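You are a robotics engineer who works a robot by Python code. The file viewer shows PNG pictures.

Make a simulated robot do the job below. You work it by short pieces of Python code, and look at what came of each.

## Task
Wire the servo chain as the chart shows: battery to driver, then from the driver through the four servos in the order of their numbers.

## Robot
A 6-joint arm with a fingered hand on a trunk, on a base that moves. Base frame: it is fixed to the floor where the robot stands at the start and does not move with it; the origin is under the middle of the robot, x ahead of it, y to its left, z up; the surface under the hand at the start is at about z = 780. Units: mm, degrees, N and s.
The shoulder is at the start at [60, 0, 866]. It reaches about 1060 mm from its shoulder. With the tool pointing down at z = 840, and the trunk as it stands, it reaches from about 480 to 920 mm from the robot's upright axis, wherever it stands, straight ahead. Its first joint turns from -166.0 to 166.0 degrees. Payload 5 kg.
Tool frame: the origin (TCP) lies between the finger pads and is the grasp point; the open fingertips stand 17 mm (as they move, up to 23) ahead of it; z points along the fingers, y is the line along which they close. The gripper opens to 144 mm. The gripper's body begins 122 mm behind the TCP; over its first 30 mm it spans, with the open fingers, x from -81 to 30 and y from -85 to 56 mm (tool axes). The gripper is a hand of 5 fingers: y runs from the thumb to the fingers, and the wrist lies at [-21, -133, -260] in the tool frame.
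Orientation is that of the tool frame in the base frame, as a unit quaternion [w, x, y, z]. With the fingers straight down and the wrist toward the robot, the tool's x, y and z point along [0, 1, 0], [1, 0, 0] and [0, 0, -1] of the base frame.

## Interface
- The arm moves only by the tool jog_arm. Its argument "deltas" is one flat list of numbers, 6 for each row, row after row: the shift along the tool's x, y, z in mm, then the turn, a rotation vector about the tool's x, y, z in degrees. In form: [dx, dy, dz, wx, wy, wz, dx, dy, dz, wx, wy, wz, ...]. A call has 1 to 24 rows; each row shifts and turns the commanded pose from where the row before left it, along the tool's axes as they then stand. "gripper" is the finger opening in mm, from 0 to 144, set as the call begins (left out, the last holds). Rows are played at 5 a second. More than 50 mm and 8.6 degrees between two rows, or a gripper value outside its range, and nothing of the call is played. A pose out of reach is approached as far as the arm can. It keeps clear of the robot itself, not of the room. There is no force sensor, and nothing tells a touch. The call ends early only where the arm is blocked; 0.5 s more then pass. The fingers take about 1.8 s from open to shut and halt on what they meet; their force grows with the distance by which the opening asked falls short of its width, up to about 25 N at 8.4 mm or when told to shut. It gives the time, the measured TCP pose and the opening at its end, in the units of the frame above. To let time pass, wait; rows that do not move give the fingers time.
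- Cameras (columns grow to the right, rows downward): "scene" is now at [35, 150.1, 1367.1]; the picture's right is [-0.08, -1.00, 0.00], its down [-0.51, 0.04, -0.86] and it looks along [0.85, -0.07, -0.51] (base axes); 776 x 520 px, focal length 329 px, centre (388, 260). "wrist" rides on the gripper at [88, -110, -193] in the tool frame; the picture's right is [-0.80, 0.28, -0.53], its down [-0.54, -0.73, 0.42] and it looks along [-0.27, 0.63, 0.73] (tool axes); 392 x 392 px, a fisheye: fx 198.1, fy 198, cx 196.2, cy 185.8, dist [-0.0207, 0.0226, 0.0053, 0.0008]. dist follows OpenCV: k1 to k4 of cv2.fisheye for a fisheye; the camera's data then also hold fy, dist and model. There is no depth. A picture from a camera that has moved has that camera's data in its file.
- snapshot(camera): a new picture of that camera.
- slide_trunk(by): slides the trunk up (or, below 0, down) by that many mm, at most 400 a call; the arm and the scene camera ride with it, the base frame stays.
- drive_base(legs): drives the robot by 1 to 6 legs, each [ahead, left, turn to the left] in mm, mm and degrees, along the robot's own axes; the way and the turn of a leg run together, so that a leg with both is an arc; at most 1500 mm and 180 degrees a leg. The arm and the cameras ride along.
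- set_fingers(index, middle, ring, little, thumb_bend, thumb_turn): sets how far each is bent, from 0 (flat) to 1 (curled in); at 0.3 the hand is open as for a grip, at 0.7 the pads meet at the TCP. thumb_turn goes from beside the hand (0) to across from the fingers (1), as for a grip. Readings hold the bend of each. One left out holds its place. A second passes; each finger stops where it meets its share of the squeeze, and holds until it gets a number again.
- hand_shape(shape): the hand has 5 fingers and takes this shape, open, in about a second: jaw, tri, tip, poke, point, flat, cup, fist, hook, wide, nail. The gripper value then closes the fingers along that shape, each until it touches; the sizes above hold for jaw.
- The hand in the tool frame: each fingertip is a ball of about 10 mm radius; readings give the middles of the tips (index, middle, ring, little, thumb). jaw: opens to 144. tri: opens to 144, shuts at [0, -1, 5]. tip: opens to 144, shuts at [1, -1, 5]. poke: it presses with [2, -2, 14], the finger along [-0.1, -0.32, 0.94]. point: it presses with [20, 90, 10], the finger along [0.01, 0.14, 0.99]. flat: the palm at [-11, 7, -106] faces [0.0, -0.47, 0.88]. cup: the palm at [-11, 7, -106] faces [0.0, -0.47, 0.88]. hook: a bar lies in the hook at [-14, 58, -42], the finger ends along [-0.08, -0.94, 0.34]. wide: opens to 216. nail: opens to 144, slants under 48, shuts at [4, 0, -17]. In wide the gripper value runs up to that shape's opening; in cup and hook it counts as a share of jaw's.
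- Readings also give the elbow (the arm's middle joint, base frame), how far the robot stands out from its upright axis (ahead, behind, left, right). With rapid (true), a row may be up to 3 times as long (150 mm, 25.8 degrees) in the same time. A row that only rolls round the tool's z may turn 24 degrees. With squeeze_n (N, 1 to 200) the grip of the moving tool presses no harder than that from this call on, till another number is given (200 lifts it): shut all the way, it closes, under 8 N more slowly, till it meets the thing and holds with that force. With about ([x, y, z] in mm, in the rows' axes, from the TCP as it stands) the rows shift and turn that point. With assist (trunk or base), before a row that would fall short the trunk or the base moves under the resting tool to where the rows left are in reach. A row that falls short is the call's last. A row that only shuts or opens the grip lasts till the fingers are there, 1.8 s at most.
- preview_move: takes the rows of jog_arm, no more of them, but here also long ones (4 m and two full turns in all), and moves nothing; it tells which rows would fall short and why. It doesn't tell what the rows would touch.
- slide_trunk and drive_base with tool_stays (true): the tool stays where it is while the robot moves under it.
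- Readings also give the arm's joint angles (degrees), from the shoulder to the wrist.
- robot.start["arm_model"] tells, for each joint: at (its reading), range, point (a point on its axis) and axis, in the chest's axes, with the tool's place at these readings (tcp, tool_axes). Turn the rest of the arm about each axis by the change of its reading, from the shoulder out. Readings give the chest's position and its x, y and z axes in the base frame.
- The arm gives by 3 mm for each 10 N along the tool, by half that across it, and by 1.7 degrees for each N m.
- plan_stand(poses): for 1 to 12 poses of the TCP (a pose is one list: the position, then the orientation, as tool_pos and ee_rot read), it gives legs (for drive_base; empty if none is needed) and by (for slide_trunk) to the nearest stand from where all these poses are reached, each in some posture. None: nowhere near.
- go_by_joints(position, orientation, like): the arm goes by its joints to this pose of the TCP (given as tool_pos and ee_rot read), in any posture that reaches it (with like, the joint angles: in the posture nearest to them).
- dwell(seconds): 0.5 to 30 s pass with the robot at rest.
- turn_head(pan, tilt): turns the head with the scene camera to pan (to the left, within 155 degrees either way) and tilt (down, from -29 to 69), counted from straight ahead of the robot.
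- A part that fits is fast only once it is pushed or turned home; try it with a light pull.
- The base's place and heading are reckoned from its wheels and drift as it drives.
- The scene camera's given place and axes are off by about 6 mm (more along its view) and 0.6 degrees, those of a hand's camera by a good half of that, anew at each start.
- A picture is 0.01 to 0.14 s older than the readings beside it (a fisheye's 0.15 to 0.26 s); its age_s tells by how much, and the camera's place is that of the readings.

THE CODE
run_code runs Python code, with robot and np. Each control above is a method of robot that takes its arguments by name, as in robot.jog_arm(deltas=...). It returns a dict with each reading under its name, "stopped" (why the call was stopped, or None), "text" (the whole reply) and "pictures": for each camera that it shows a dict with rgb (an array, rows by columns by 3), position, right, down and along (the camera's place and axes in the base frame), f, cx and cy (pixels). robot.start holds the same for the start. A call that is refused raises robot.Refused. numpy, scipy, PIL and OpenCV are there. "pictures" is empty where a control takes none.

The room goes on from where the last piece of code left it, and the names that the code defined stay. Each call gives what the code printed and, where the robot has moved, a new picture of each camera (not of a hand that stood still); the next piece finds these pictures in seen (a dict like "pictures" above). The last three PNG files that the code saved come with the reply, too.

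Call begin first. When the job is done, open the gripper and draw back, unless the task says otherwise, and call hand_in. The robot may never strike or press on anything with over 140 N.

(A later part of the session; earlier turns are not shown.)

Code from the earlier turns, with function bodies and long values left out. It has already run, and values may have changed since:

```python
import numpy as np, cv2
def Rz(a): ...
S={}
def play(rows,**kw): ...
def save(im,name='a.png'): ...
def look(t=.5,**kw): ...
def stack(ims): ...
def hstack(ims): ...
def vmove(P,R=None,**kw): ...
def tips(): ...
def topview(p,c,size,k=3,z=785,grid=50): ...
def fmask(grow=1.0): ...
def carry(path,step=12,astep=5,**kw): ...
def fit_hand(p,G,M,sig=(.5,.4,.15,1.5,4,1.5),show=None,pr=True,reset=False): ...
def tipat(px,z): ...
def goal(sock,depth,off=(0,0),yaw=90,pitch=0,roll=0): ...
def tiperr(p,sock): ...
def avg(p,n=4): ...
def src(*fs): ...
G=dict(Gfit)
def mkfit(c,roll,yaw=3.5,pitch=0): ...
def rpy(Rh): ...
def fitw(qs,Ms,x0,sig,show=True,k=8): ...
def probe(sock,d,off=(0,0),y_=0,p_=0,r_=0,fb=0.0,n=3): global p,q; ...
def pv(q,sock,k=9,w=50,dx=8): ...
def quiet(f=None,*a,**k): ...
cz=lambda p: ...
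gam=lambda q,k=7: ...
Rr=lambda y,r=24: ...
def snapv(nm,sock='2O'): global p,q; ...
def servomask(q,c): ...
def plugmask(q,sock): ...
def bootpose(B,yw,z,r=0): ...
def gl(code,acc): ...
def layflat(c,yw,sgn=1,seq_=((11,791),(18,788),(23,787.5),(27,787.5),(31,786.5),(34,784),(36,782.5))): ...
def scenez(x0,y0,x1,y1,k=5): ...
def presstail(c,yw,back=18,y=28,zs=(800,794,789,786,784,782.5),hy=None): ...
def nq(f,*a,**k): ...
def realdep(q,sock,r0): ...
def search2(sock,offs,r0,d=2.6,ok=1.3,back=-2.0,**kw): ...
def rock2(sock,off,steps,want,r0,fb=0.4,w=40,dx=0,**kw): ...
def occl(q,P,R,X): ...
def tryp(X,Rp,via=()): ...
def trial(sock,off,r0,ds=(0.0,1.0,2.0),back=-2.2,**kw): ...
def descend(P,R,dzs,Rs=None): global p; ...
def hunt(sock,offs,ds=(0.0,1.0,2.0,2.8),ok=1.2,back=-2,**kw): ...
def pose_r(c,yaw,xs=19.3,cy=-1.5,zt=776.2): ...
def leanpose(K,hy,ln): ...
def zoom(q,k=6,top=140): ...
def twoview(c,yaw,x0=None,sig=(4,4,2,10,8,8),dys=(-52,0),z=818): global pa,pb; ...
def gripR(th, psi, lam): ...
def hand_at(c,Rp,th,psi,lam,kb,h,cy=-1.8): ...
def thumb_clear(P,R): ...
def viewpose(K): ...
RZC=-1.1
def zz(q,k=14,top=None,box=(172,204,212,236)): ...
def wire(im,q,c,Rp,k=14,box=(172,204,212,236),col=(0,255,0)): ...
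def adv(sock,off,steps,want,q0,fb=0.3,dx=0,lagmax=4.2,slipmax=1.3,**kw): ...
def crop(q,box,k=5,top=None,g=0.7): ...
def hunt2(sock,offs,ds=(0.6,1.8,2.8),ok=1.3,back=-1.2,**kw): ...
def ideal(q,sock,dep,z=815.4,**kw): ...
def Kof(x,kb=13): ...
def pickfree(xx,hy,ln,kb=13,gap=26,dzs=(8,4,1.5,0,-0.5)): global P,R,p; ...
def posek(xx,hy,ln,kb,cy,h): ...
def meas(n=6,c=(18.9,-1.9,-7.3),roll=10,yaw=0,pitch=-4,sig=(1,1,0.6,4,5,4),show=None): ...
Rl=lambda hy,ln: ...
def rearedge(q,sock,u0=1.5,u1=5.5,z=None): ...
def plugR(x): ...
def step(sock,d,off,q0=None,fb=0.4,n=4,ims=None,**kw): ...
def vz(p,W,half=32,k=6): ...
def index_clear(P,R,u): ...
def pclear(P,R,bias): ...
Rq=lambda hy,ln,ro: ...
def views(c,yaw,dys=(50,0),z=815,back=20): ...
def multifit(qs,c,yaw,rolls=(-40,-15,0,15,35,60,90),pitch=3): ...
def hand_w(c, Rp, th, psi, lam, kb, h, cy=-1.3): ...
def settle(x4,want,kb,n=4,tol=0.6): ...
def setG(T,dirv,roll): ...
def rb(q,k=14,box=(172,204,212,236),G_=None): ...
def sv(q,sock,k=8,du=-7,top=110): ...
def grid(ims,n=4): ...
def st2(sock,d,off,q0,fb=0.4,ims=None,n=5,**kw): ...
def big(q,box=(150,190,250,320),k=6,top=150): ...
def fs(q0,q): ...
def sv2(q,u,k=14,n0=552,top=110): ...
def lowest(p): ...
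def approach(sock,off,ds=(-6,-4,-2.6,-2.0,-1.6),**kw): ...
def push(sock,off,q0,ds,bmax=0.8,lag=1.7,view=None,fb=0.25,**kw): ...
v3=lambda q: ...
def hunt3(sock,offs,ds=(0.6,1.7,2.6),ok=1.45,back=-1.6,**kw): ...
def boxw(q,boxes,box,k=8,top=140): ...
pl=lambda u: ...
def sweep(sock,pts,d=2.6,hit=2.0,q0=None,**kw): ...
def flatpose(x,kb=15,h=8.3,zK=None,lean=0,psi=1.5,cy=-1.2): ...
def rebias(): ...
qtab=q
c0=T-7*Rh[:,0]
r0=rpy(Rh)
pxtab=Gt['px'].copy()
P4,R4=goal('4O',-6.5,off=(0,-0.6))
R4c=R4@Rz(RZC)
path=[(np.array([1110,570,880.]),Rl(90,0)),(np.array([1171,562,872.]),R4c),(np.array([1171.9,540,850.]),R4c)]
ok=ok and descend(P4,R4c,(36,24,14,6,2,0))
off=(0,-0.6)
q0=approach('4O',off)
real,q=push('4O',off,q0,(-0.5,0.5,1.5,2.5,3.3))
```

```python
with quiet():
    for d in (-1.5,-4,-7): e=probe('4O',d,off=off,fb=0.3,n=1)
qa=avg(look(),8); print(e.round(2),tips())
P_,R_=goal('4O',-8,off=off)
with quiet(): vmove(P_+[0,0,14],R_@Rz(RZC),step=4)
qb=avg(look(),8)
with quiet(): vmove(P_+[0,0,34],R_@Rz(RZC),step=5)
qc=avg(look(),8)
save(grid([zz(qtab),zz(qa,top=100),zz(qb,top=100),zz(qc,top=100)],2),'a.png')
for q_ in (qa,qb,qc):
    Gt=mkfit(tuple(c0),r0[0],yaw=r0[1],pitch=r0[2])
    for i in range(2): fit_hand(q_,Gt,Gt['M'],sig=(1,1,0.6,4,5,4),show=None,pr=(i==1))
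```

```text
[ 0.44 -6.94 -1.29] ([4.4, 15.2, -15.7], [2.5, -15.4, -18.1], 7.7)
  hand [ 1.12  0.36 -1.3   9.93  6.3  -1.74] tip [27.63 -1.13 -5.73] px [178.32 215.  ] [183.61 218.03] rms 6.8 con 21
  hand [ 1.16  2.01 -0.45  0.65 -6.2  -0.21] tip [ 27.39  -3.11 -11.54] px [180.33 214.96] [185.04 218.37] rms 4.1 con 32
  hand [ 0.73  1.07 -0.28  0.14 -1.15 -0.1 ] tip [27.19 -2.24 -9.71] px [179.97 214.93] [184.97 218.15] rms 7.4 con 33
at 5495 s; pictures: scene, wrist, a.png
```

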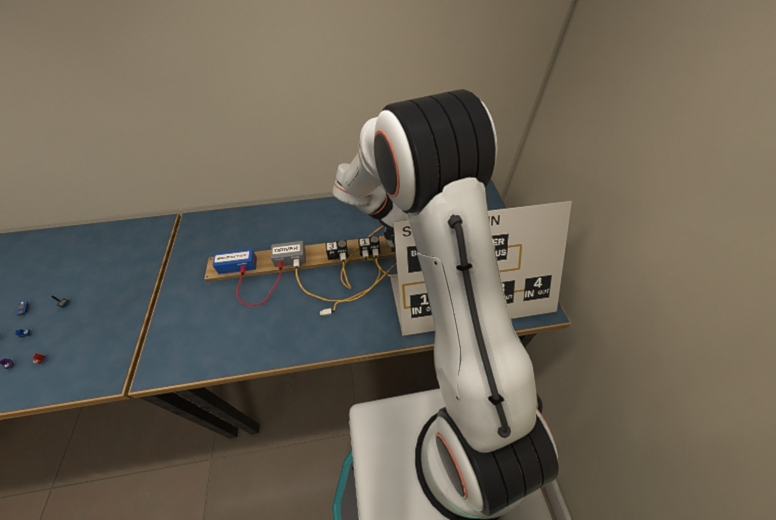

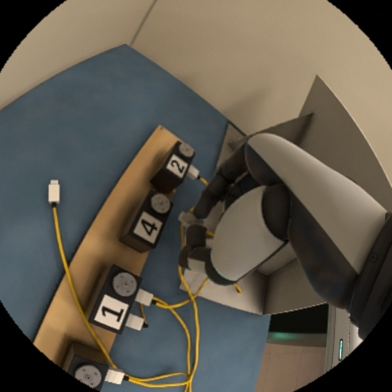

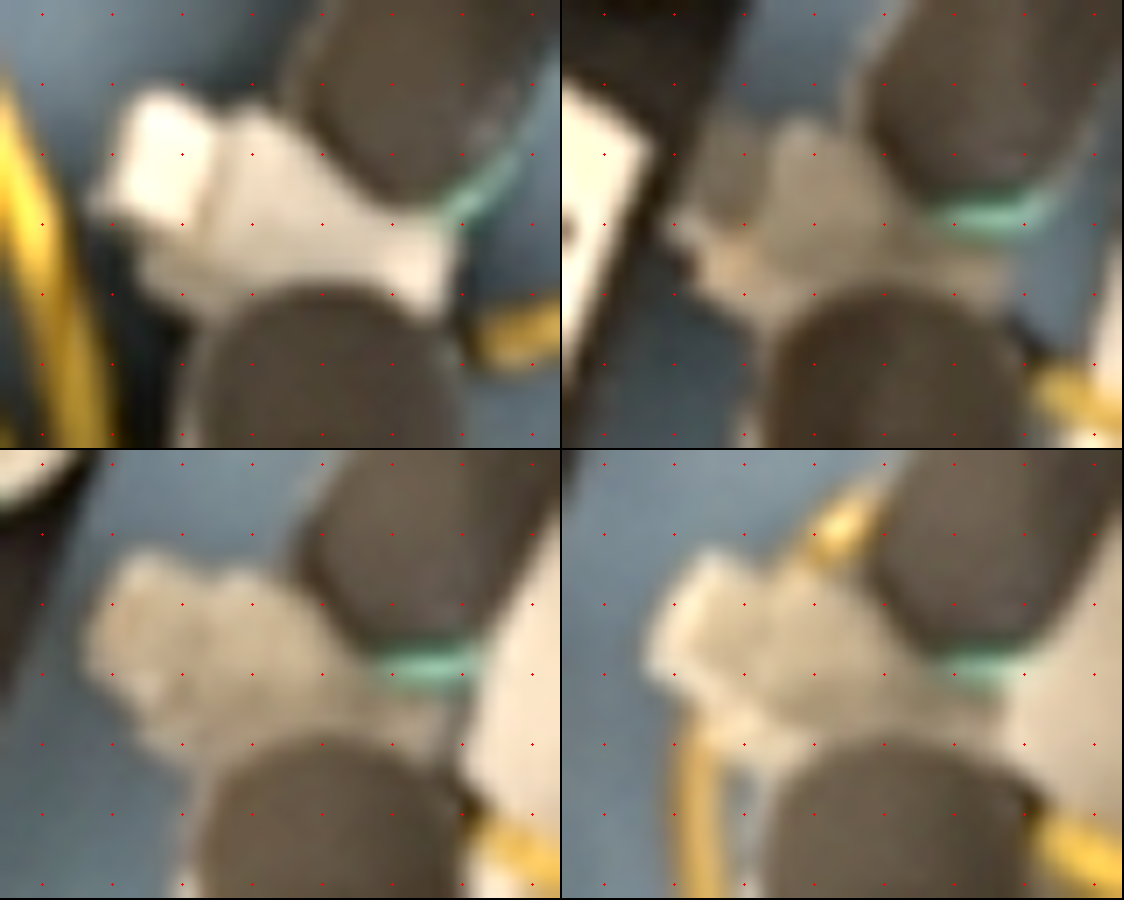

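```python
print(tipat(pxtab,-9.5).round(2),[tipat((180.15,214.95),z).round(2) for z in (-9.5,-8.8,-8.2,-7.5)])
setG((26.7,-1.3,-8.2),(1,0.0,0.0),0)
print(rpy(G['R']).round(1))
P_,R_=goal('4O',-7,off=off)
ok=descend(P_,R_@Rz(RZC),(20,8,2,0))
q0=approach('4O',off)
real,q=push('4O',off,q0,(-0.5,0.5,1.5,2.5,3.3))
```

```text
[26.19 -0.97 -9.5 ] [array([26.92, -2.03, -9.5 ]), array([26.68, -1.62, -8.8 ]), array([26.49, -1.27, -8.2 ]), array([26.26, -0.86, -7.5 ])]
[0. 0. 0.]
20 [-1.77  0.02 -0.41] [-0.22 -0.39 -1.49] 3 7.7
8 [-0.39  0.61  0.95] [-0.27 -0.43 -1.49] 3 7.7
2 [ 0.27 -0.14  0.65] [-0.23 -0.42 -1.47] 3 7.7
0 [-0.45 -0.27 -0.03] [-0.2  -0.36 -1.5 ] 2 7.7
at [ 0.19 -1.41 -0.78]
-0.5 [-0.5 -0.3 -0.3] boot [ 0.05 -0.12] th [0.6 0.1] real -0.3 ([5.2, 13.3, -16.4], [4.0, -16.0, -18.2], 8.9)
0.5 [ 0.1  0.6 -0.9] boot [ 0.15 -0.37] th [0.7 0.2] real 0.7 ([5.2, 13.3, -16.4], [2.4, -16.2, -18.1], 8.9)
1.5 [ 0.4  1.  -0.6] boot [ 1.04 -0.02] th [1.  0.3] real -0.0 ([5.2, 13.3, -16.4], [2.4, -16.2, -18.1], 8.9)
at 5510 s; pictures: scene, wrist, a.png, b.png
```

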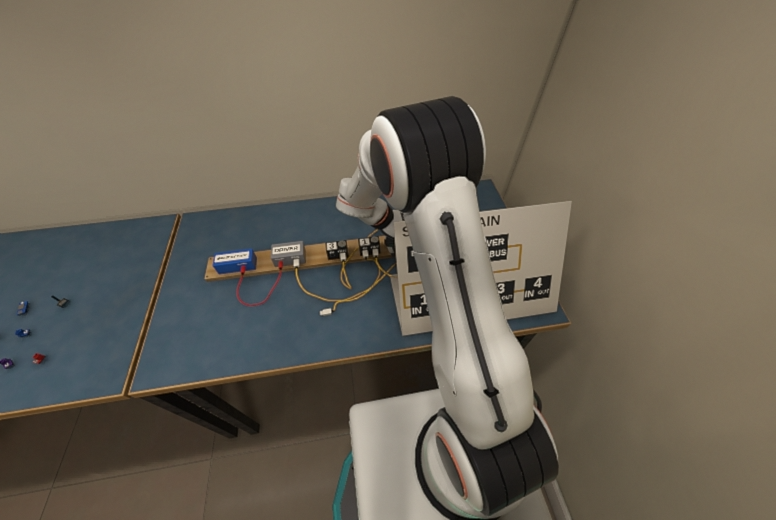

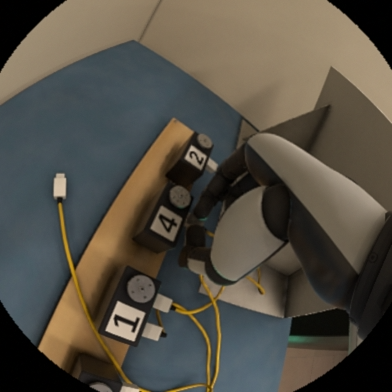

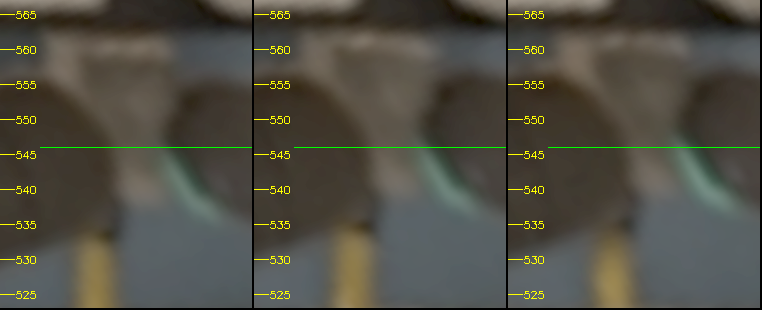

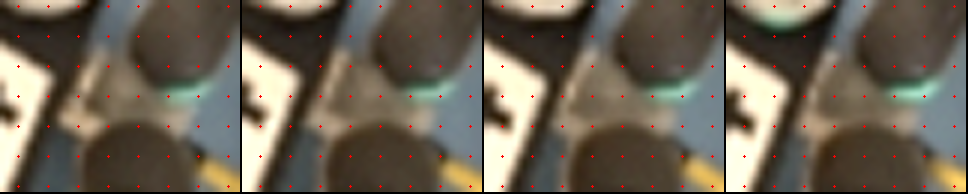

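```python
src(hunt3); src(pv)
res=hunt3('4O',[(-0.7,-0.6),(-0.2,-1.4),(-0.9,0.1)])
print(res if not isinstance(res,tuple) else [r for r in res if not isinstance(r,dict)])
```

```text
def hunt3 (sock, offs, ds=(0.6, 1.7, 2.6), ok=1.45, back=-1.6, **kw) :
    L6:<offs>; off=next(offs) else L936; kw2=dict(kw); if_false (len(off)>2) ->L92; kw2['r_']=off[2]; off=off[None:2]; L92:; BEFORE_WITH; quiet(); probe(*(sock,(back-0.6)),**{('off', 'n'):S['off'],1}+*S['kw']); S['off']=off; S['kw']=kw2; L236:<range(4)>; i=next(range(4)) else L412; e0=probe(*(sock,(back+(0.3*i))),**{('off', 'fb', 'n'):off,0.55,1}+*kw2); if_true i ->L304; goto L236; L304:; if_true (abs((e0[0]-off[0]))<0.35) ->L356; goto L236; L356:; if_true (abs((e0[2]-off[1]))<0.3) ->L408; goto L236; L408:; goto L416; L412:; L416:; None(None,None); L432:; q0=avg(seq[-1],5); out=[('(%.1f %.1f %.1f)'%tuple(e0))]; L504:<ds>; d=next(ds) else L786; BEFORE_WITH; quiet(); e=probe(*(sock,d),**{('off', 'fb', 'n'):off,0.2,1}+*kw2); None(None,None); L580:; q=avg(seq[-1],5); b_=shift(q0,q,WBOOT); real=(e[1]-(1.15*(b_@[0.88,0.47]))); out.append(('[%.1f %.1f %.1f r%.1f]'%e+*real)); if_true ((e[1]-real)>0.6) ->L782; if_true ((d-e[1])>1.3) ->L782; goto L504; L782:; goto L790; L786:; L790:; print(off,kw2,' '.join(out),S['r']['finger_gap']); if_false (real>ok) ->L888; SWAP; (off,q0); return ?; L888:; if_true (S['r']['finger_gap']<5.3) ->L926; goto L6; L926:; return (None,q0); L936:; return (None,q0); PUSH_EXC_INFO; WITH_EXCEPT_START; if_true ? ->L966; RERAISE; L966:; POP_EXCEPT; goto L432; POP_EXCEPT; RERAISE; PUSH_EXC_INFO; WITH_EXCEPT_START; if_true ? ->L1002; RERAISE; L1002:; POP_EXCEPT; goto L580; POP_EXCEPT; RERAISE
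def pv (q, sock, k=9, w=50, dx=8) :
    s_=SOCK[sock]; im=rect(q,((s_[0]+dx),545,(s_[2]+3)),(w,44),k,ay=(0, -1, 0),gamma=0.55); L106:<range(525,568,5)>; n=next(range(525,568,5)) else L290; y=int(((567-n)*k)); cv2.line(im,(0,y),(14,y),(255, 255, 0),1); cv2.putText(im,str(n),(15,(y+4)),0,0.35,(255, 255, 0),1); goto L106; L290:; y=int((21*k)); cv2.line(im,(40,y),((w*k),y),(0, 255, 0),1); return im
(-0.7, -0.6) {} (-0.6 -0.6 -0.5) [0.2 1.1 -0.3 r0.3] 8.8
(-0.2, -1.4) {} (-0.1 -0.6 -1.2) [-0.1 0.8 -2.0 r-0.2] 8.8
(-0.9, 0.1) {} (-1.0 -0.8 0.4) [-0.2 0.9 -0.1 r0.3] [-0.6 1.0 0.3 r1.0] [-0.6 1.4 0.5 r0.6] 6.4
[None]
at 5527 s; pictures: scene, wrist
```

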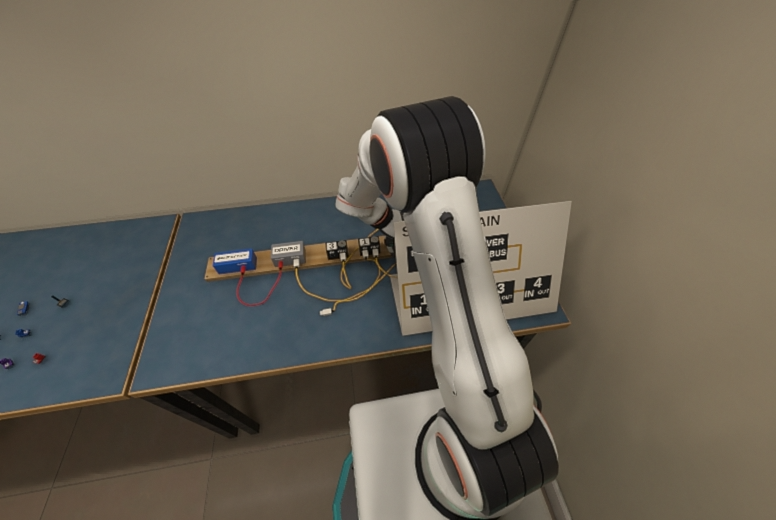

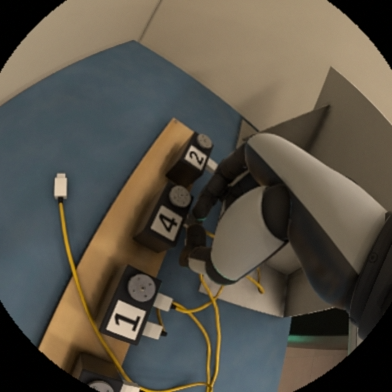

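```python
q1=avg(look(),6); print(tips())
with quiet():
    for d in (-1.5,-4,-7): e=probe('4O',d,off=off,fb=0.3,n=1)
qa=avg(look(),8); print(e.round(2),tips())
P_,R_=goal('4O',-8,off=off)
with quiet(): vmove(P_+[0,0,14],R_@Rz(RZC),step=4)
qb2=avg(look(),8); print(tips())
save(grid([zz(qb,top=100),zz(q1,top=100),zz(qa,top=100),zz(qb2,top=100)],2),'a.png')
for q_ in (qb2,):
  for rr in (0,-15,15):
    Gt=mkfit(tuple(c0),rr,yaw=r0[1],pitch=0)
    for i in range(2): cc,RR=fit_hand(q_,Gt,Gt['M'],sig=(1,1,0.6,4,5,4),show=None,pr=(i==1))
    print(rpy(RR).round(1))
```

```text
([5.1, 12.5, -16.3], [3.2, -15.6, -18.3], 6.4)
[-0.61 -6.32 -0.58] ([5.1, 12.9, -16.3], [4.4, -15.8, -18.2], 6.4)
([5.1, 12.9, -16.3], [4.4, -15.8, -18.2], 6.4)
  hand [ 2.88  1.91 -1.79 -2.06  0.86  1.93] tip [29.32 -3.9  -7.04] px [176.76 215.89] [182.09 218.78] rms 5.4 con 23
[2.  2.7 0.8]
  hand [  2.7    1.31  -2.39 -16.72   1.96   0.97] tip [29.15 -3.58 -6.53] px [176.78 215.87] [182.1 218.8] rms 5.4 con 23
[1.7 2.  1.6]
  hand [ 2.62  2.39 -1.4  12.84  2.16  0.95] tip [29.06 -3.42 -6.29] px [176.8  215.86] [182.14 218.81] rms 5.4 con 23
[2.1 1.5 2.4]
at 5534 s; pictures: scene, wrist, a.png
```

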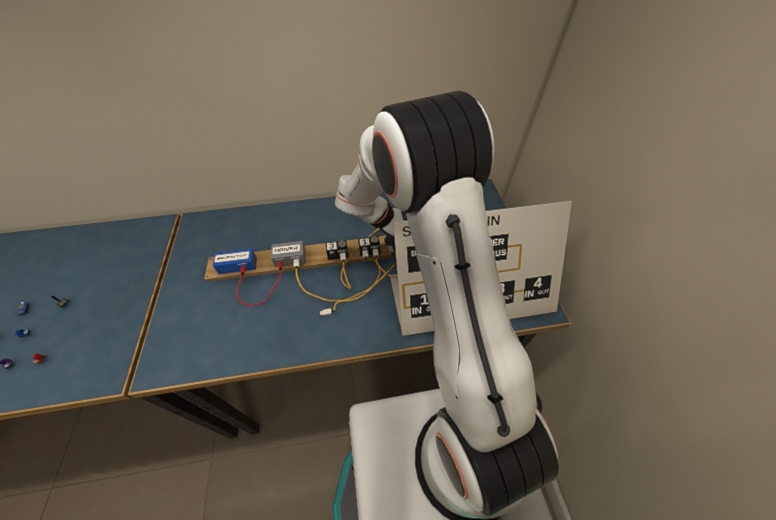

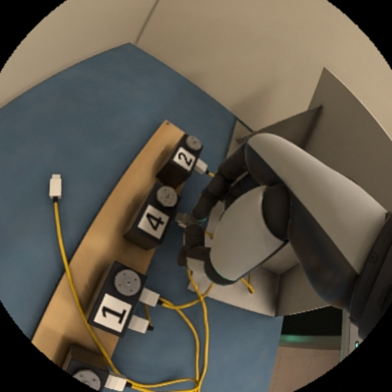

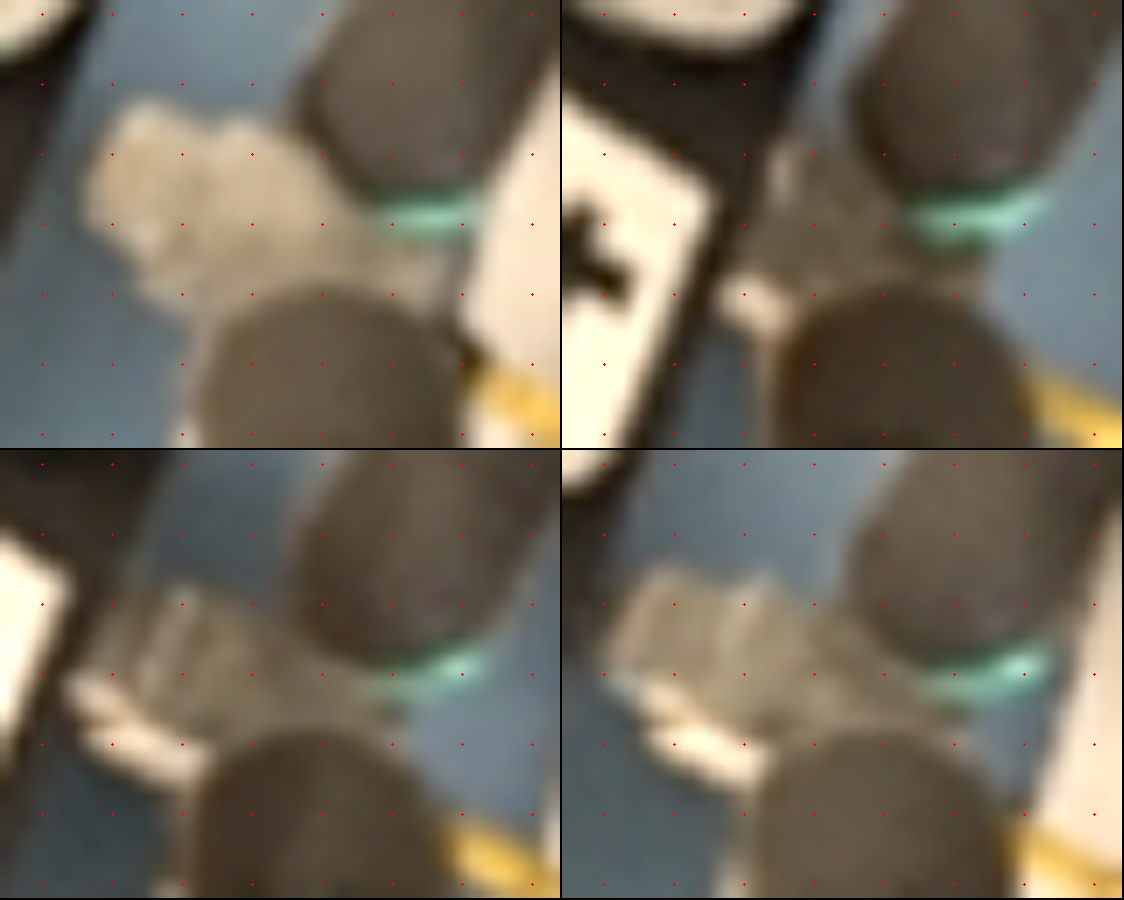

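```python
with quiet(): play([[0]*6],gripper=0,squeeze_n=8)
setG((29.2,-3.5,-6.8),(1,-0.04,0.03),0)
path=[(np.array([1171,540,850.]),Rl(90,0)),(np.array([1165,560,868.]),Rl(90,0)),(np.array([1100,566,872.]),Rl(90,0)),(np.array([1035,562,872.]),Rl(90,0))]
with quiet(): ok=carry(path,step=10)
print(ok,tips()); p=rebias(); z1=zz(avg(p,3),k=8)
if ok:
    with quiet(): ok=carry([(np.array([1005,500,860.]),Rl(85,0)),(np.array([985,400,825.]),Rl(80,0)),(np.array([975,350,805.]),Rl(80,0))],step=10)
print(ok,tips()); p=rebias(); z2=zz(avg(p,3),k=8)
save(hstack([z1,z2]),'a.png'); save(scenez(270,220,420,350,k=6),'b.png')
```

```text
True ([4.8, 13.0, -14.8], [2.9, -16.1, -17.4], 5.6)
True ([4.6, 12.9, -15.7], [3.2, -16.1, -18.7], 5.8)
at 5548 s; pictures: scene, wrist, a.png, b.png
```

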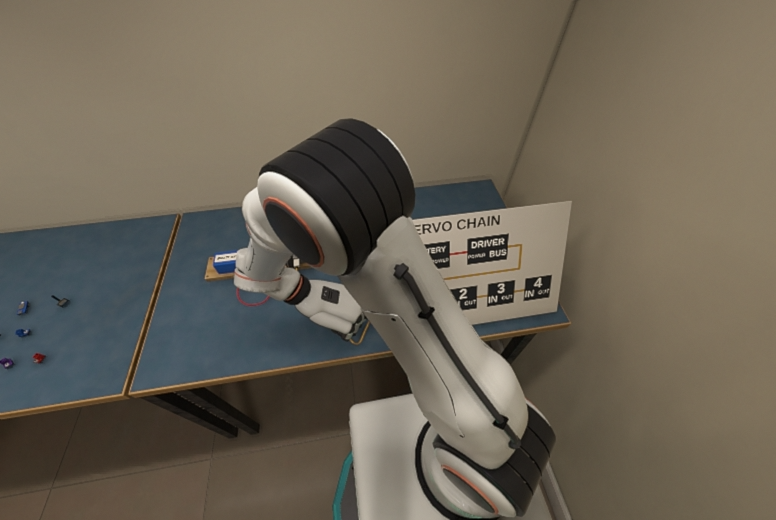

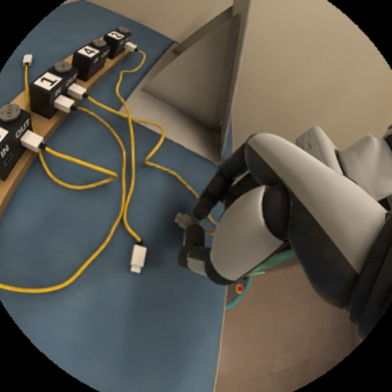

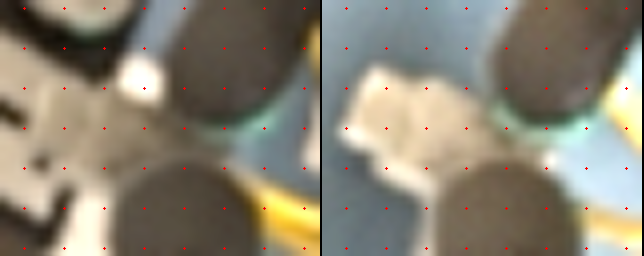

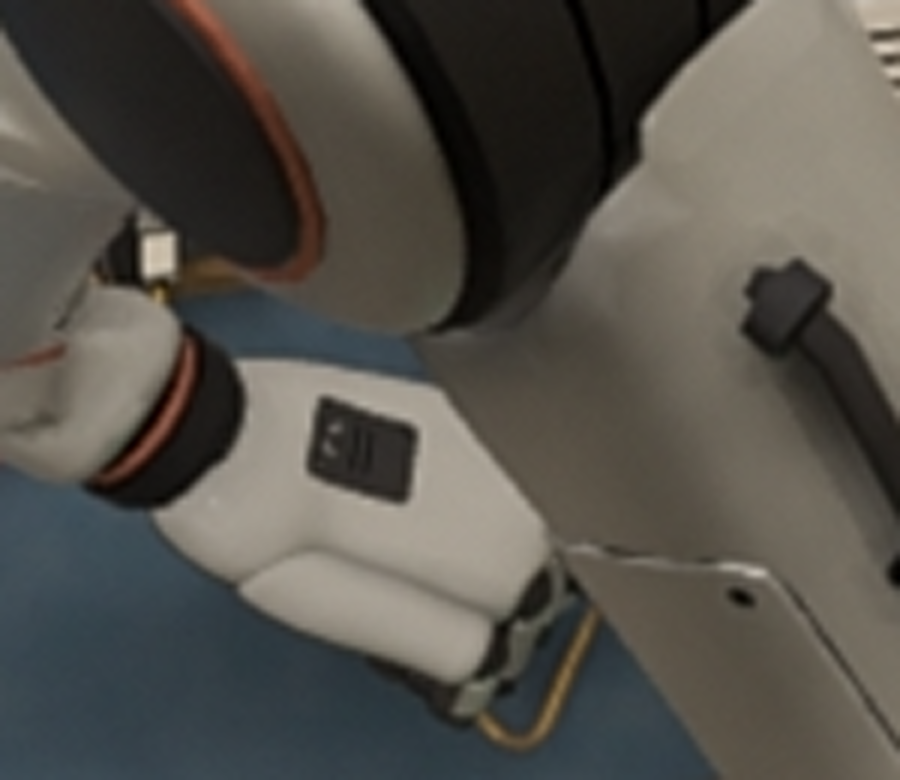

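```python
path=[(np.array([945,335,810.]),Rl(120,0)),(np.array([905,328,810.]),Rl(160,0)),(np.array([865,325,805.]),Rl(195,0))]
with quiet(): ok=carry(path,step=10)
print(ok,tips()); p=rebias(); print(p['Pv'].round(1),p['nf'])
save(scenez(270,220,420,370,k=6),'b.png'); save(zz(avg(p,3),k=8),'a.png')
```

```text
True ([3.0, 12.4, -15.8], [2.7, -15.7, -17.9], 5.7)
[865.  329.4 804.7] 3
at 5555 s; pictures: scene, wrist, b.png, a.png
```

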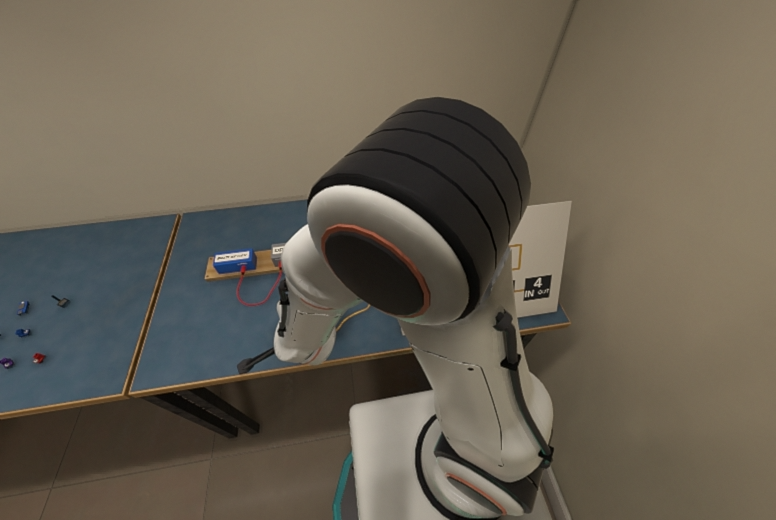

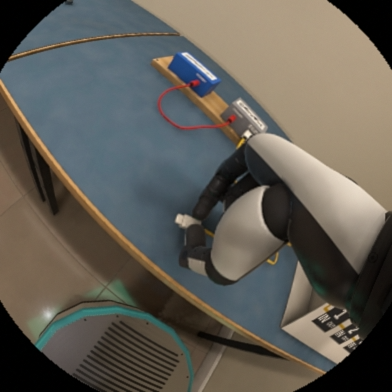

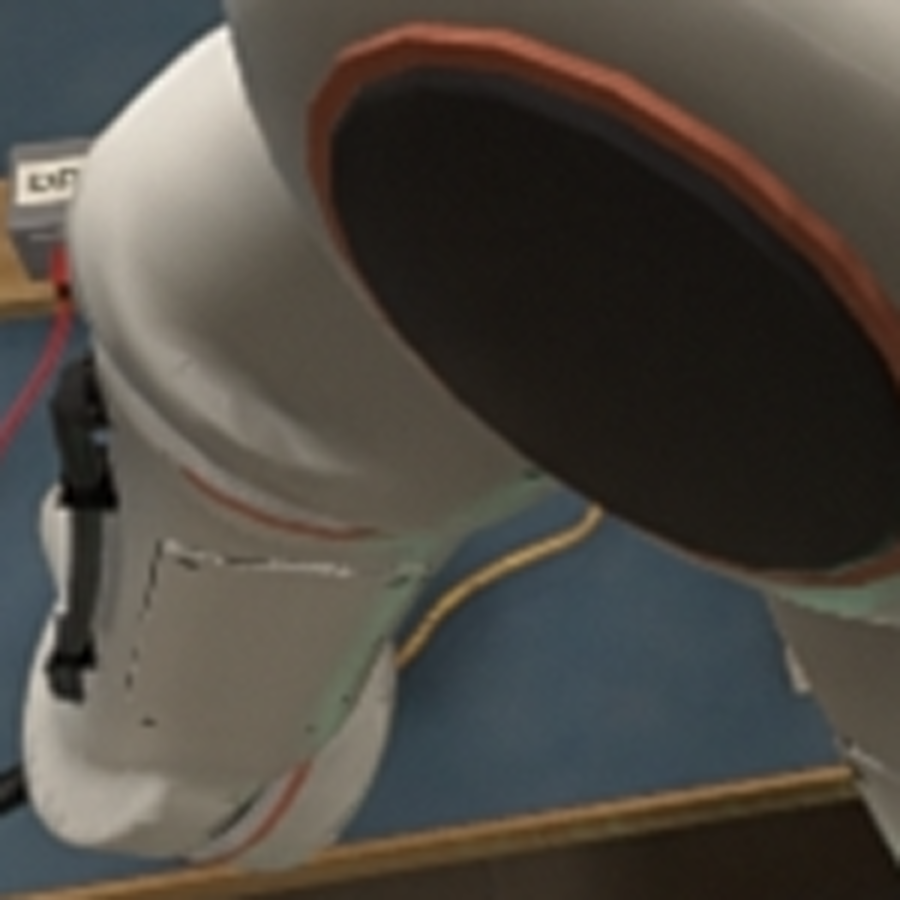

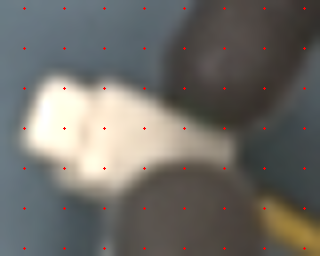

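```python
R=Rl(195,0); P=np.array([865,330,776.8])
ok=descend(P,R,(16,8,3,1,0))
with quiet():
    play([[0]*6]*2,gripper=0,squeeze_n=3); play([[0]*6]*3,gripper=26,squeeze_n=20)
    vmove(P+[0,0,6],R,step=2); vmove(P+[0,0,40],R,step=8)
    ok=carry([(np.array([865,335,835.]),Rl(140,0)),(np.array([862,335,835.]),Rl(80,0))],step=15,astep=7)
print(ok); rebias()
q=avg(look(),4)
save(topview(q,(950,400),(380,260),k=3,z=783),'a.png')
```

```text
16 [0.35 0.27 0.22] [-0.17 -0.35 -1.41] 3 5.7
8 [ 0.35 -0.07  0.3 ] [-0.19 -0.32 -1.44] 4 5.7
3 [-0.17  0.22  1.  ] [-0.23 -0.34 -1.39] 3 6.8
1 [-0.6   0.11  1.91] [-0.2  -0.18 -1.55] 3 8.0
0 [-0.55  0.38  2.37] [-0.11 -0.16 -1.43] 3 8.5
True
at 5572 s; pictures: scene, wrist, a.png
```

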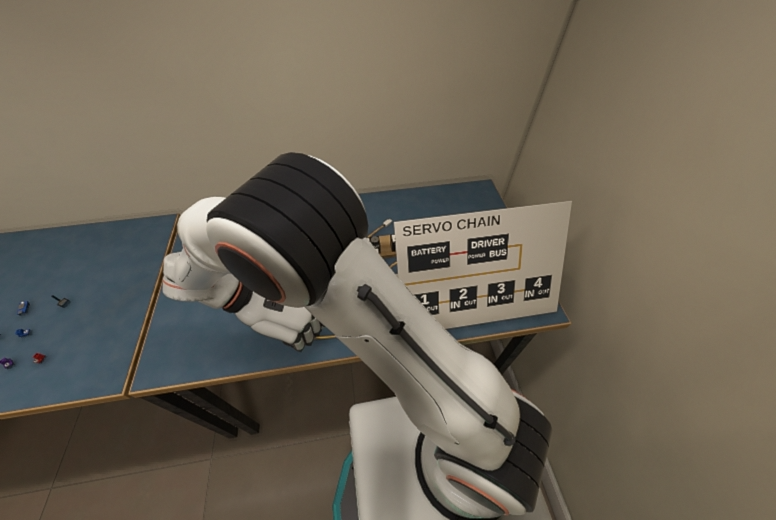

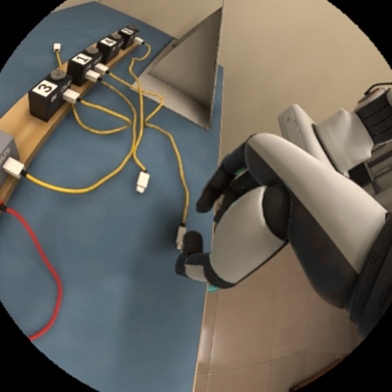

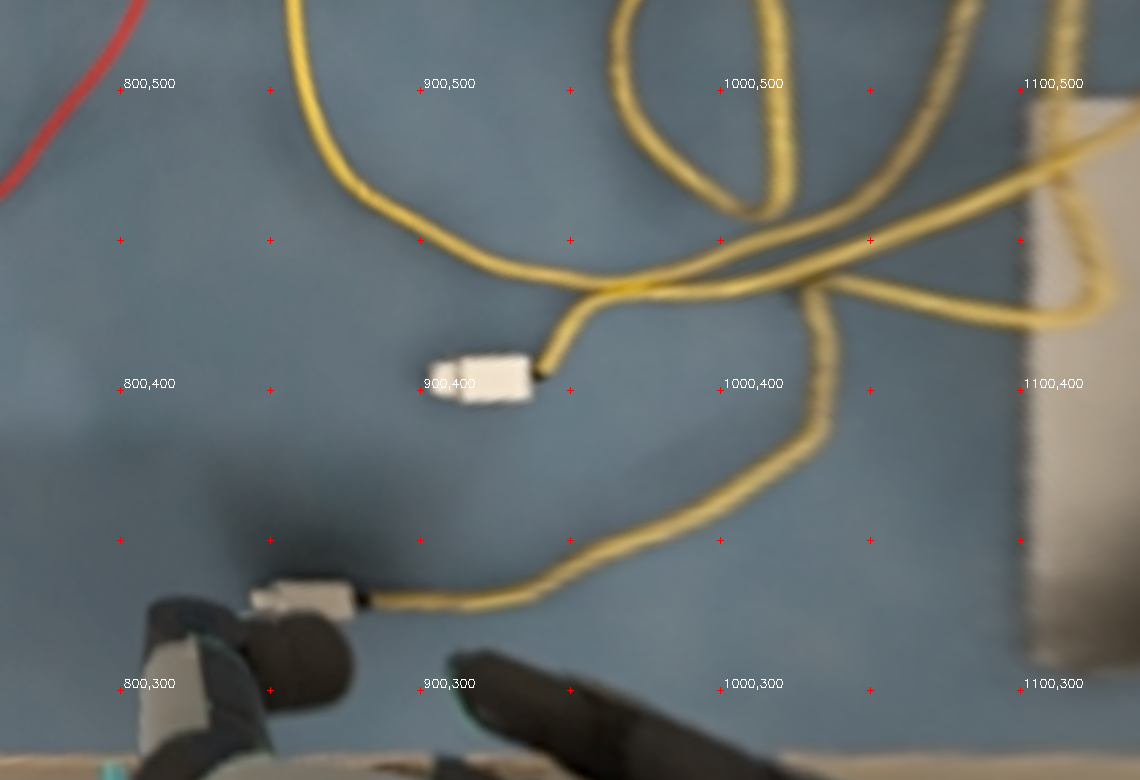

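```python
qs=views((853,330),180,dys=(-35,-5),z=825)
x=multifit(qs,(853,330),180,rolls=(-90,-60,-30,0,30,60))
xB=x
```

```text
-90 [851.6 330.8 783.3 179.9   3.3 -55.3] 695.7
-60 [851.6 330.8 783.3 179.9   3.3 -55.3] 695.7
-30 [851.6 330.8 783.3 179.9   3.3 -55.3] 695.7
0 [852.  331.2 782.5 176.7  10.4   3.8] 1244.2
30 [852.  331.3 782.4 175.9  12.4   5.7] 1242.1
60 [851.9 331.3 782.2 174.9  14.8   6.9] 1250.1
at 5577 s; pictures: scene, wrist, f.png
```

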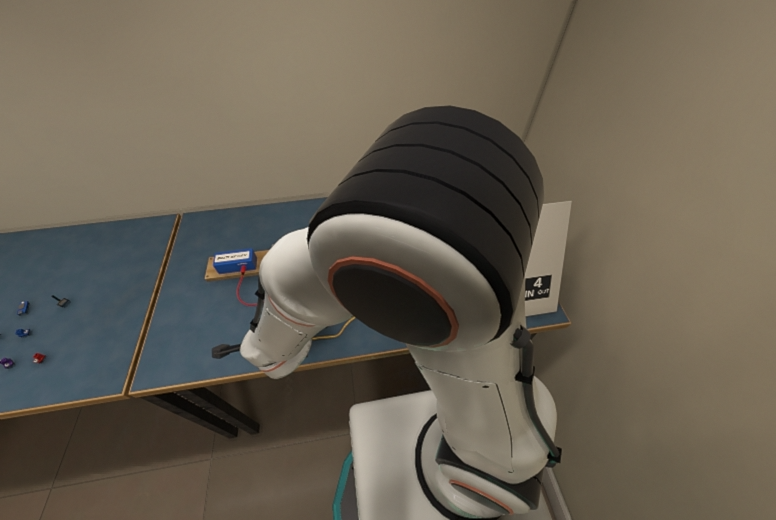

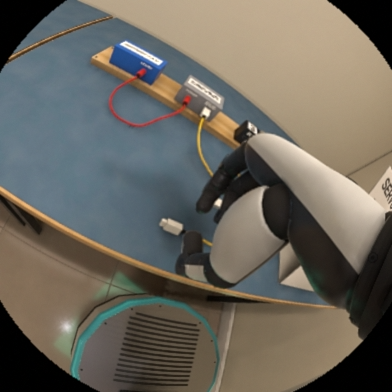

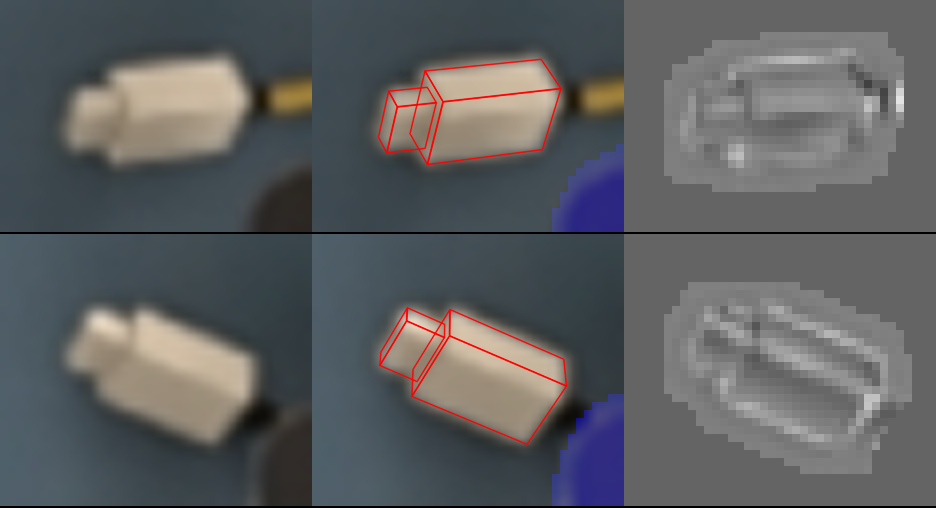

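```python
src(layflat); src(presstail)
with quiet(): ok=carry([(np.array([862,335,835.]),Rl(130,0)),(np.array([855,330,835.]),Rl(75,0))],step=15,astep=7)
rebias()
qs2=views((863,331),0,dys=(50,8),z=825,back=24)
for r_,z_ in ((-60,787),(-90,786.1),(-120,787)):
    x,ims=fitw(qs+qs2,[fmask(2)]*4,(852,330,z_,180,0,r_),(4,4,1.5,8,8,10))
    x,ims=fitw(qs+qs2,[fmask(2)]*4,x,(4,4,1.5,8,8,10))
    if r_==-90: save(stack(ims),'f.png'); xB=x
```

```text
def layflat (c, yw, sgn=1, seq_=((11, 791), (18, 788), (23, 787.5), (27, 787.5), (31, 786.5), (34, 784), (36, 782.5))) :
    a=np.radians(yw); cb=(np.array(c[None:2])-(11*np.array([np.cos(a),np.sin(a)]))); R=yawR(yw); f=<return (np.array([cb[0],cb[1],z])+(R@np.array([-3.0,(-sgn*y),0])))>; ims=[]; if_true check([((f(11,815)-S['bias']),R),((f(11,785)-S['bias']),R),((f(36,783)-S['bias']),R)],False) ->L426; return None; L426:; BEFORE_WITH; quiet(); vmove(f(11,815),R,step=10,astep=5,gripper=40); p=look(); S['bias']=(p['Pv']-S['cmd'][0]); None(None,None); L572:; L576:<seq_>; _=next(seq_) else L856; y=_0; z=_1; BEFORE_WITH; quiet(); if_false (y>11) ->L650; goto L652; L650:<2>; L652:<5>; f(y,z)(R,2,step=5); p=look(0.5); None(None,None); L696:<vmove>; e=(p['Pv']-f(y,z)); ims.append(cz(p)); if_true (e[2]>1.8) ->L796; goto L576; L796:<vmove>; print('contact',y,z,e.round(1)); vmove; goto L860; L856:; L860:; robot.dwell(seconds=1); BEFORE_WITH; quiet(); vmove(f(y,(z+8)),R,step=2); vmove(f(12,820),R,step=6); p=look(); ims.append(cz(p)); None(None,None); L1084:; if_false (len(ims)>4) ->L1198; goto L1218; L1198:; L1218:<hstack(ims)>; stack([hstack(ims[None:4]),hstack(ims[4:None])])(hstack(ims),'a.png'); return p; PUSH_EXC_INFO; WITH_EXCEPT_START; if_true save ->L1252; RERAISE; L1252:; POP_EXCEPT; goto L572; POP_EXCEPT; RERAISE; PUSH_EXC_INFO; WITH_EXCEPT_START;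 if_true ? ->L1288; RERAISE; L1288:; POP_EXCEPT; goto L696; POP_EXCEPT; RERAISE; PUSH_EXC_INFO; WITH_EXCEPT_START; if_true ? ->L1324; RERAISE; L1324:; POP_EXCEPT; goto L1084; POP_EXCEPT; RERAISE
def presstail (c, yw, back=18, y=28, zs=(800, 794, 789, 786, 784, 782.5), hy=None) :
    a=np.radians(yw); cb=(np.array(c[None:2])-(back*np.array([np.cos(a),np.sin(a)]))); if_true hy ->L256; hy; L256:<yw>; R=yawR(yw); f=<return (np.array([cb[0],cb[1],z])+(R@np.array([-3.0,-y,0])))>; ims=[]; if_true check([((f(y,820)-S['bias']),R),((f(y,783)-S['bias']),R)],False) ->L400; return None; L400:; BEFORE_WITH; quiet(); vmove(f(y,820),R,step=10,astep=5,gripper=40); p=look(); S['bias']=(p['Pv']-S['cmd'][0]); None(None,None); L546:; L550:<zs>; z=next(zs) else L806; BEFORE_WITH; quiet(); vmove(f(y,z),R,step=3); p=look(0.5); None(None,None); L650:; e=(p['Pv']-f(y,z)); ims.append(cz(p)); print(z,e.round(1)); if_true (e[2]>1.6) ->L802; goto L550; L802:; goto L810; L806:; L810:; robot.dwell(seconds=2); BEFORE_WITH; quiet(); vmove(f(y,(z+18)),R,step=3); vmove((f(5,828)-(20*R[(None:None,0)])),R,step=6); p=look(); ims.append(cz(p)); None(None,None); L1060:; if_false (len(ims)>4) ->L1174; goto L1194; L1174:; L1194:<hstack(ims)>; stack([hstack(ims[None:4]),hstack(ims[4:None])])(hstack(ims),'a.png'); return p; PUSH_EXC_INFO; WITH_EXCEPT_START; if_true save ->L1228; RERAISE; L1228:; POP_EXCEPT; goto L546; POP_EXCEPT; RERAISE; PUSH_EXC_INFO; WITH_EXCEPT_START; if_true ? ->L1264; RERAISE; L1264:; POP_EXCEPT; goto L650; POP_EXCEPT; RERAISE; PUSH_EXC_INFO; WITH_EXCEPT_START; if_true ? ->L1300; RERAISE; L1300:; POP_EXCEPT; goto L1060; POP_EXCEPT; RERAISE
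[851.08 329.94 786.   179.16   2.8  -50.18] cost 2262.8 2105
[851.08 329.94 786.   179.16   2.8  -50.18] cost 2261.3 2107
[851.02 330.18 785.65 179.13   3.37 -70.11] cost 3111.2 2036
[851.02 330.18 785.65 179.13   3.37 -70.11] cost 3106.3 2037
[ 852.45  331.26  783.23  178.63    3.62 -189.96] cost 2836.1 2288
[ 852.45  331.25  783.24  178.65    3.59 -189.99] cost 2757.7 2249
at 5586 s; pictures: scene, wrist, f.png
```

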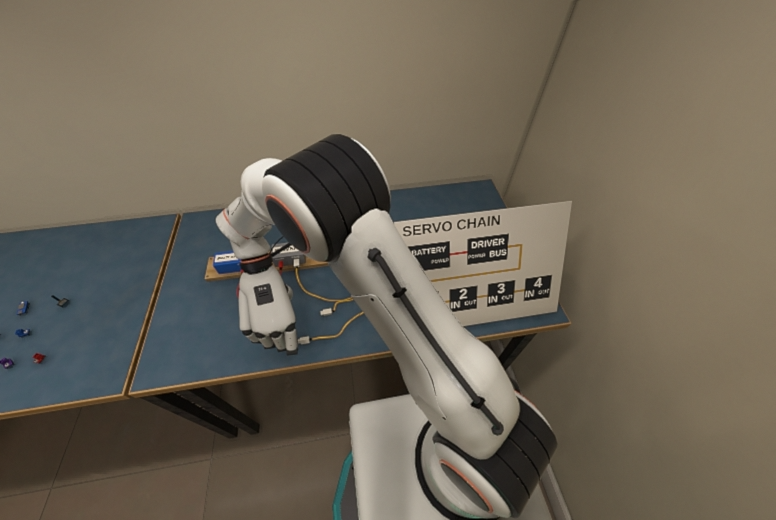

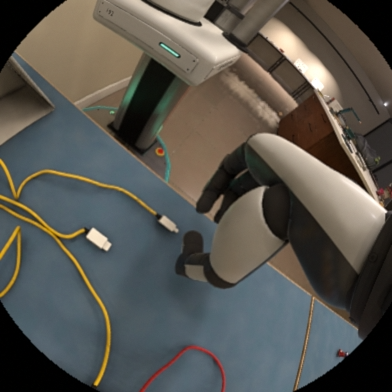

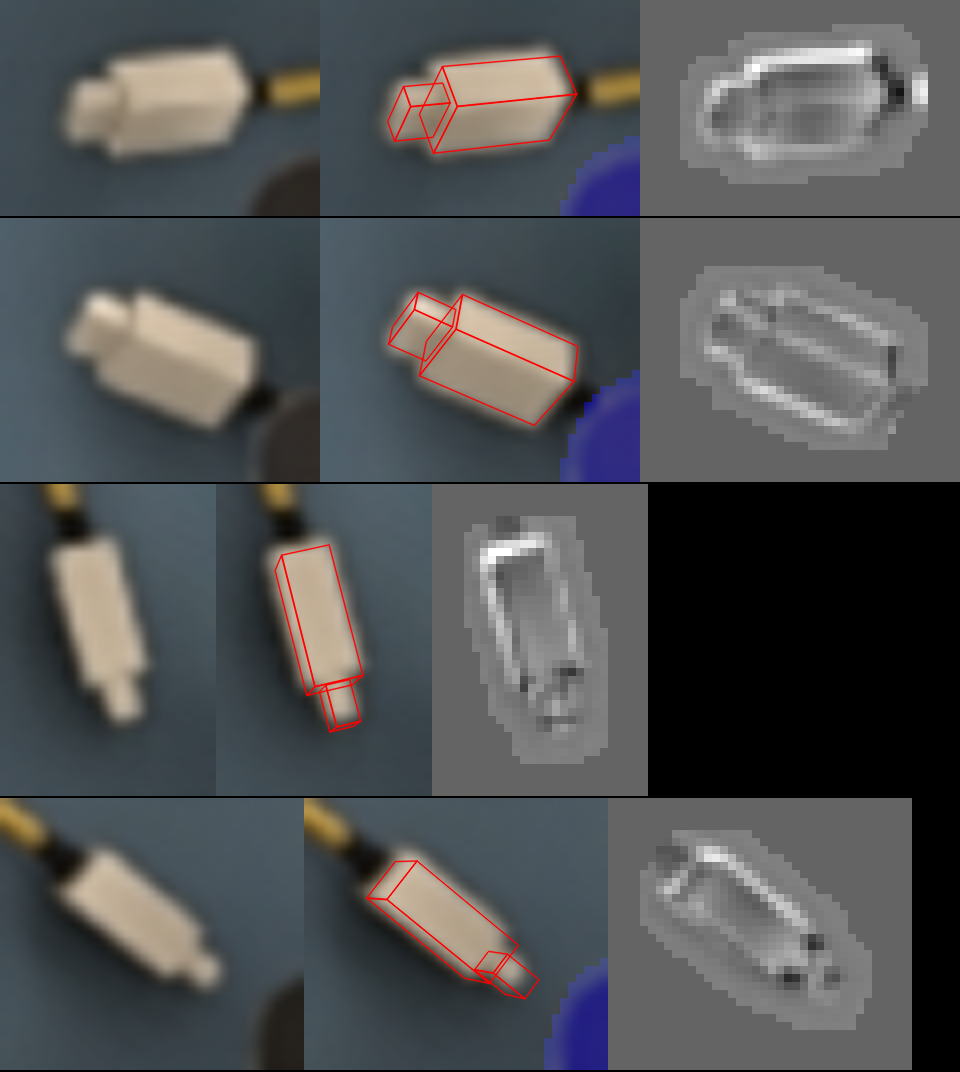

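```python
with quiet(): ok=carry([(np.array([850,332,835.]),Rl(60,0)),(np.array([862,335,835.]),Rl(120,0)),(np.array([865,335,830.]),Rl(179,0))],step=15,astep=7)
rebias()
p=layflat((851.5,330.2),179,sgn=1)
```

```text
contact 31 786.5 [-0.8  0.   2.5]
at 5608 s; pictures: scene, wrist, a.png
```

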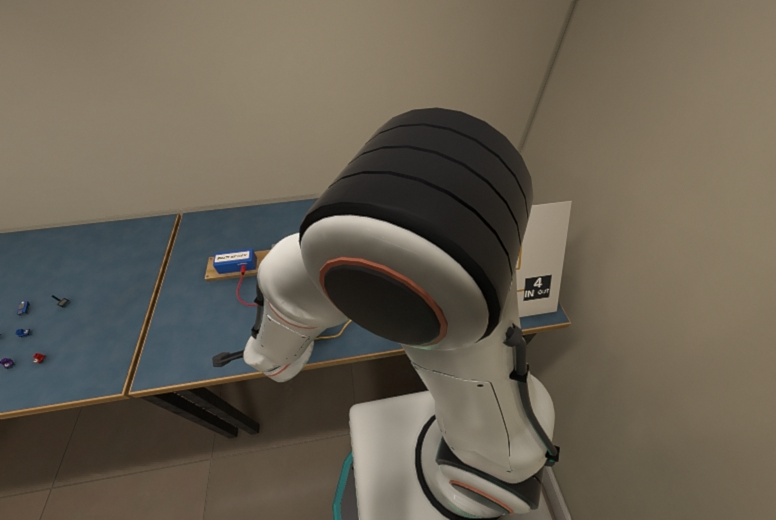

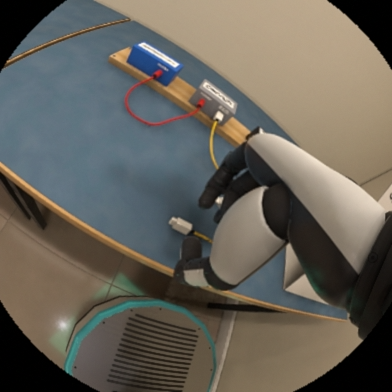

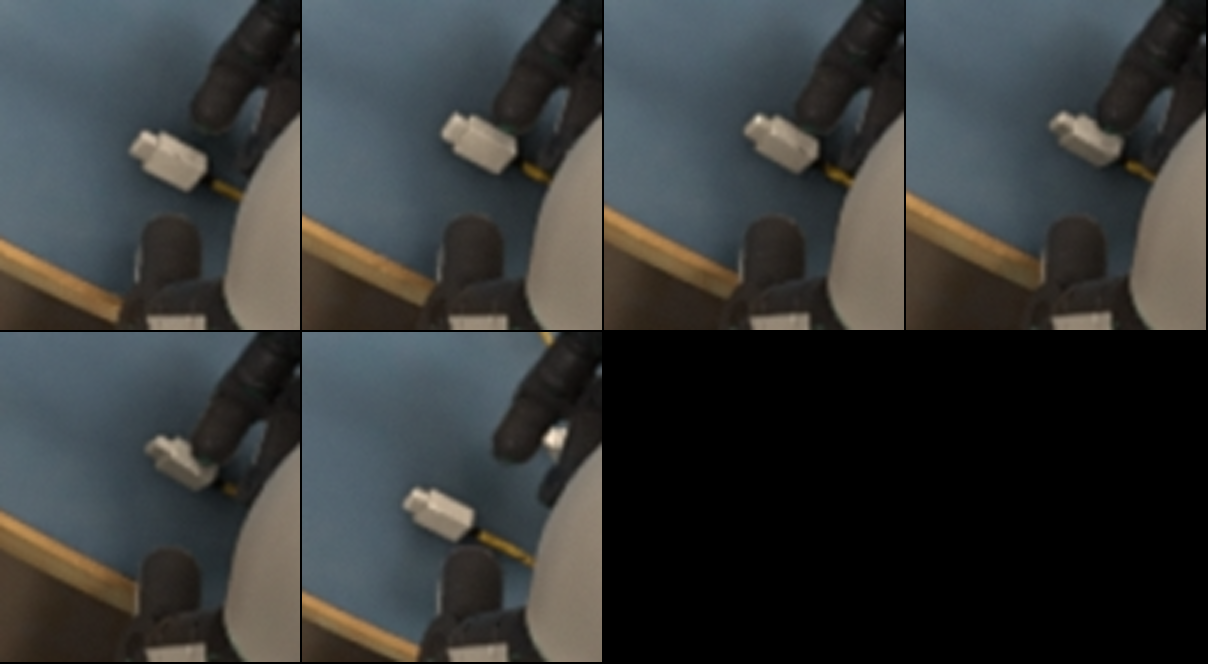

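```python
q=avg(look(),4)
x,ims=fitw([q],[fmask(2)],(851.5,325,786.1,180,0,-88),(4,4,0.2,8,2,10))
x,ims=fitw([q],[fmask(2)],x,(4,4,0.2,8,2,10)); save(stack(ims),'f.png')
p=layflat(x[:2],x[3],sgn=1,seq_=((11,791),(20,788.5),(25,788.5),(30,788.5),(34,788.3),(37,787),(39,785),(41,783)))
```

```text
[850.68 327.35 786.36 180.59   2.25 -67.71] cost 318.8 586
[850.56 327.22 786.6  180.4    2.66 -67.99] cost 309.7 587
contact 39 785 [0.6 0.8 3.2]
at 5625 s; pictures: scene, wrist, f.png, a.png
```

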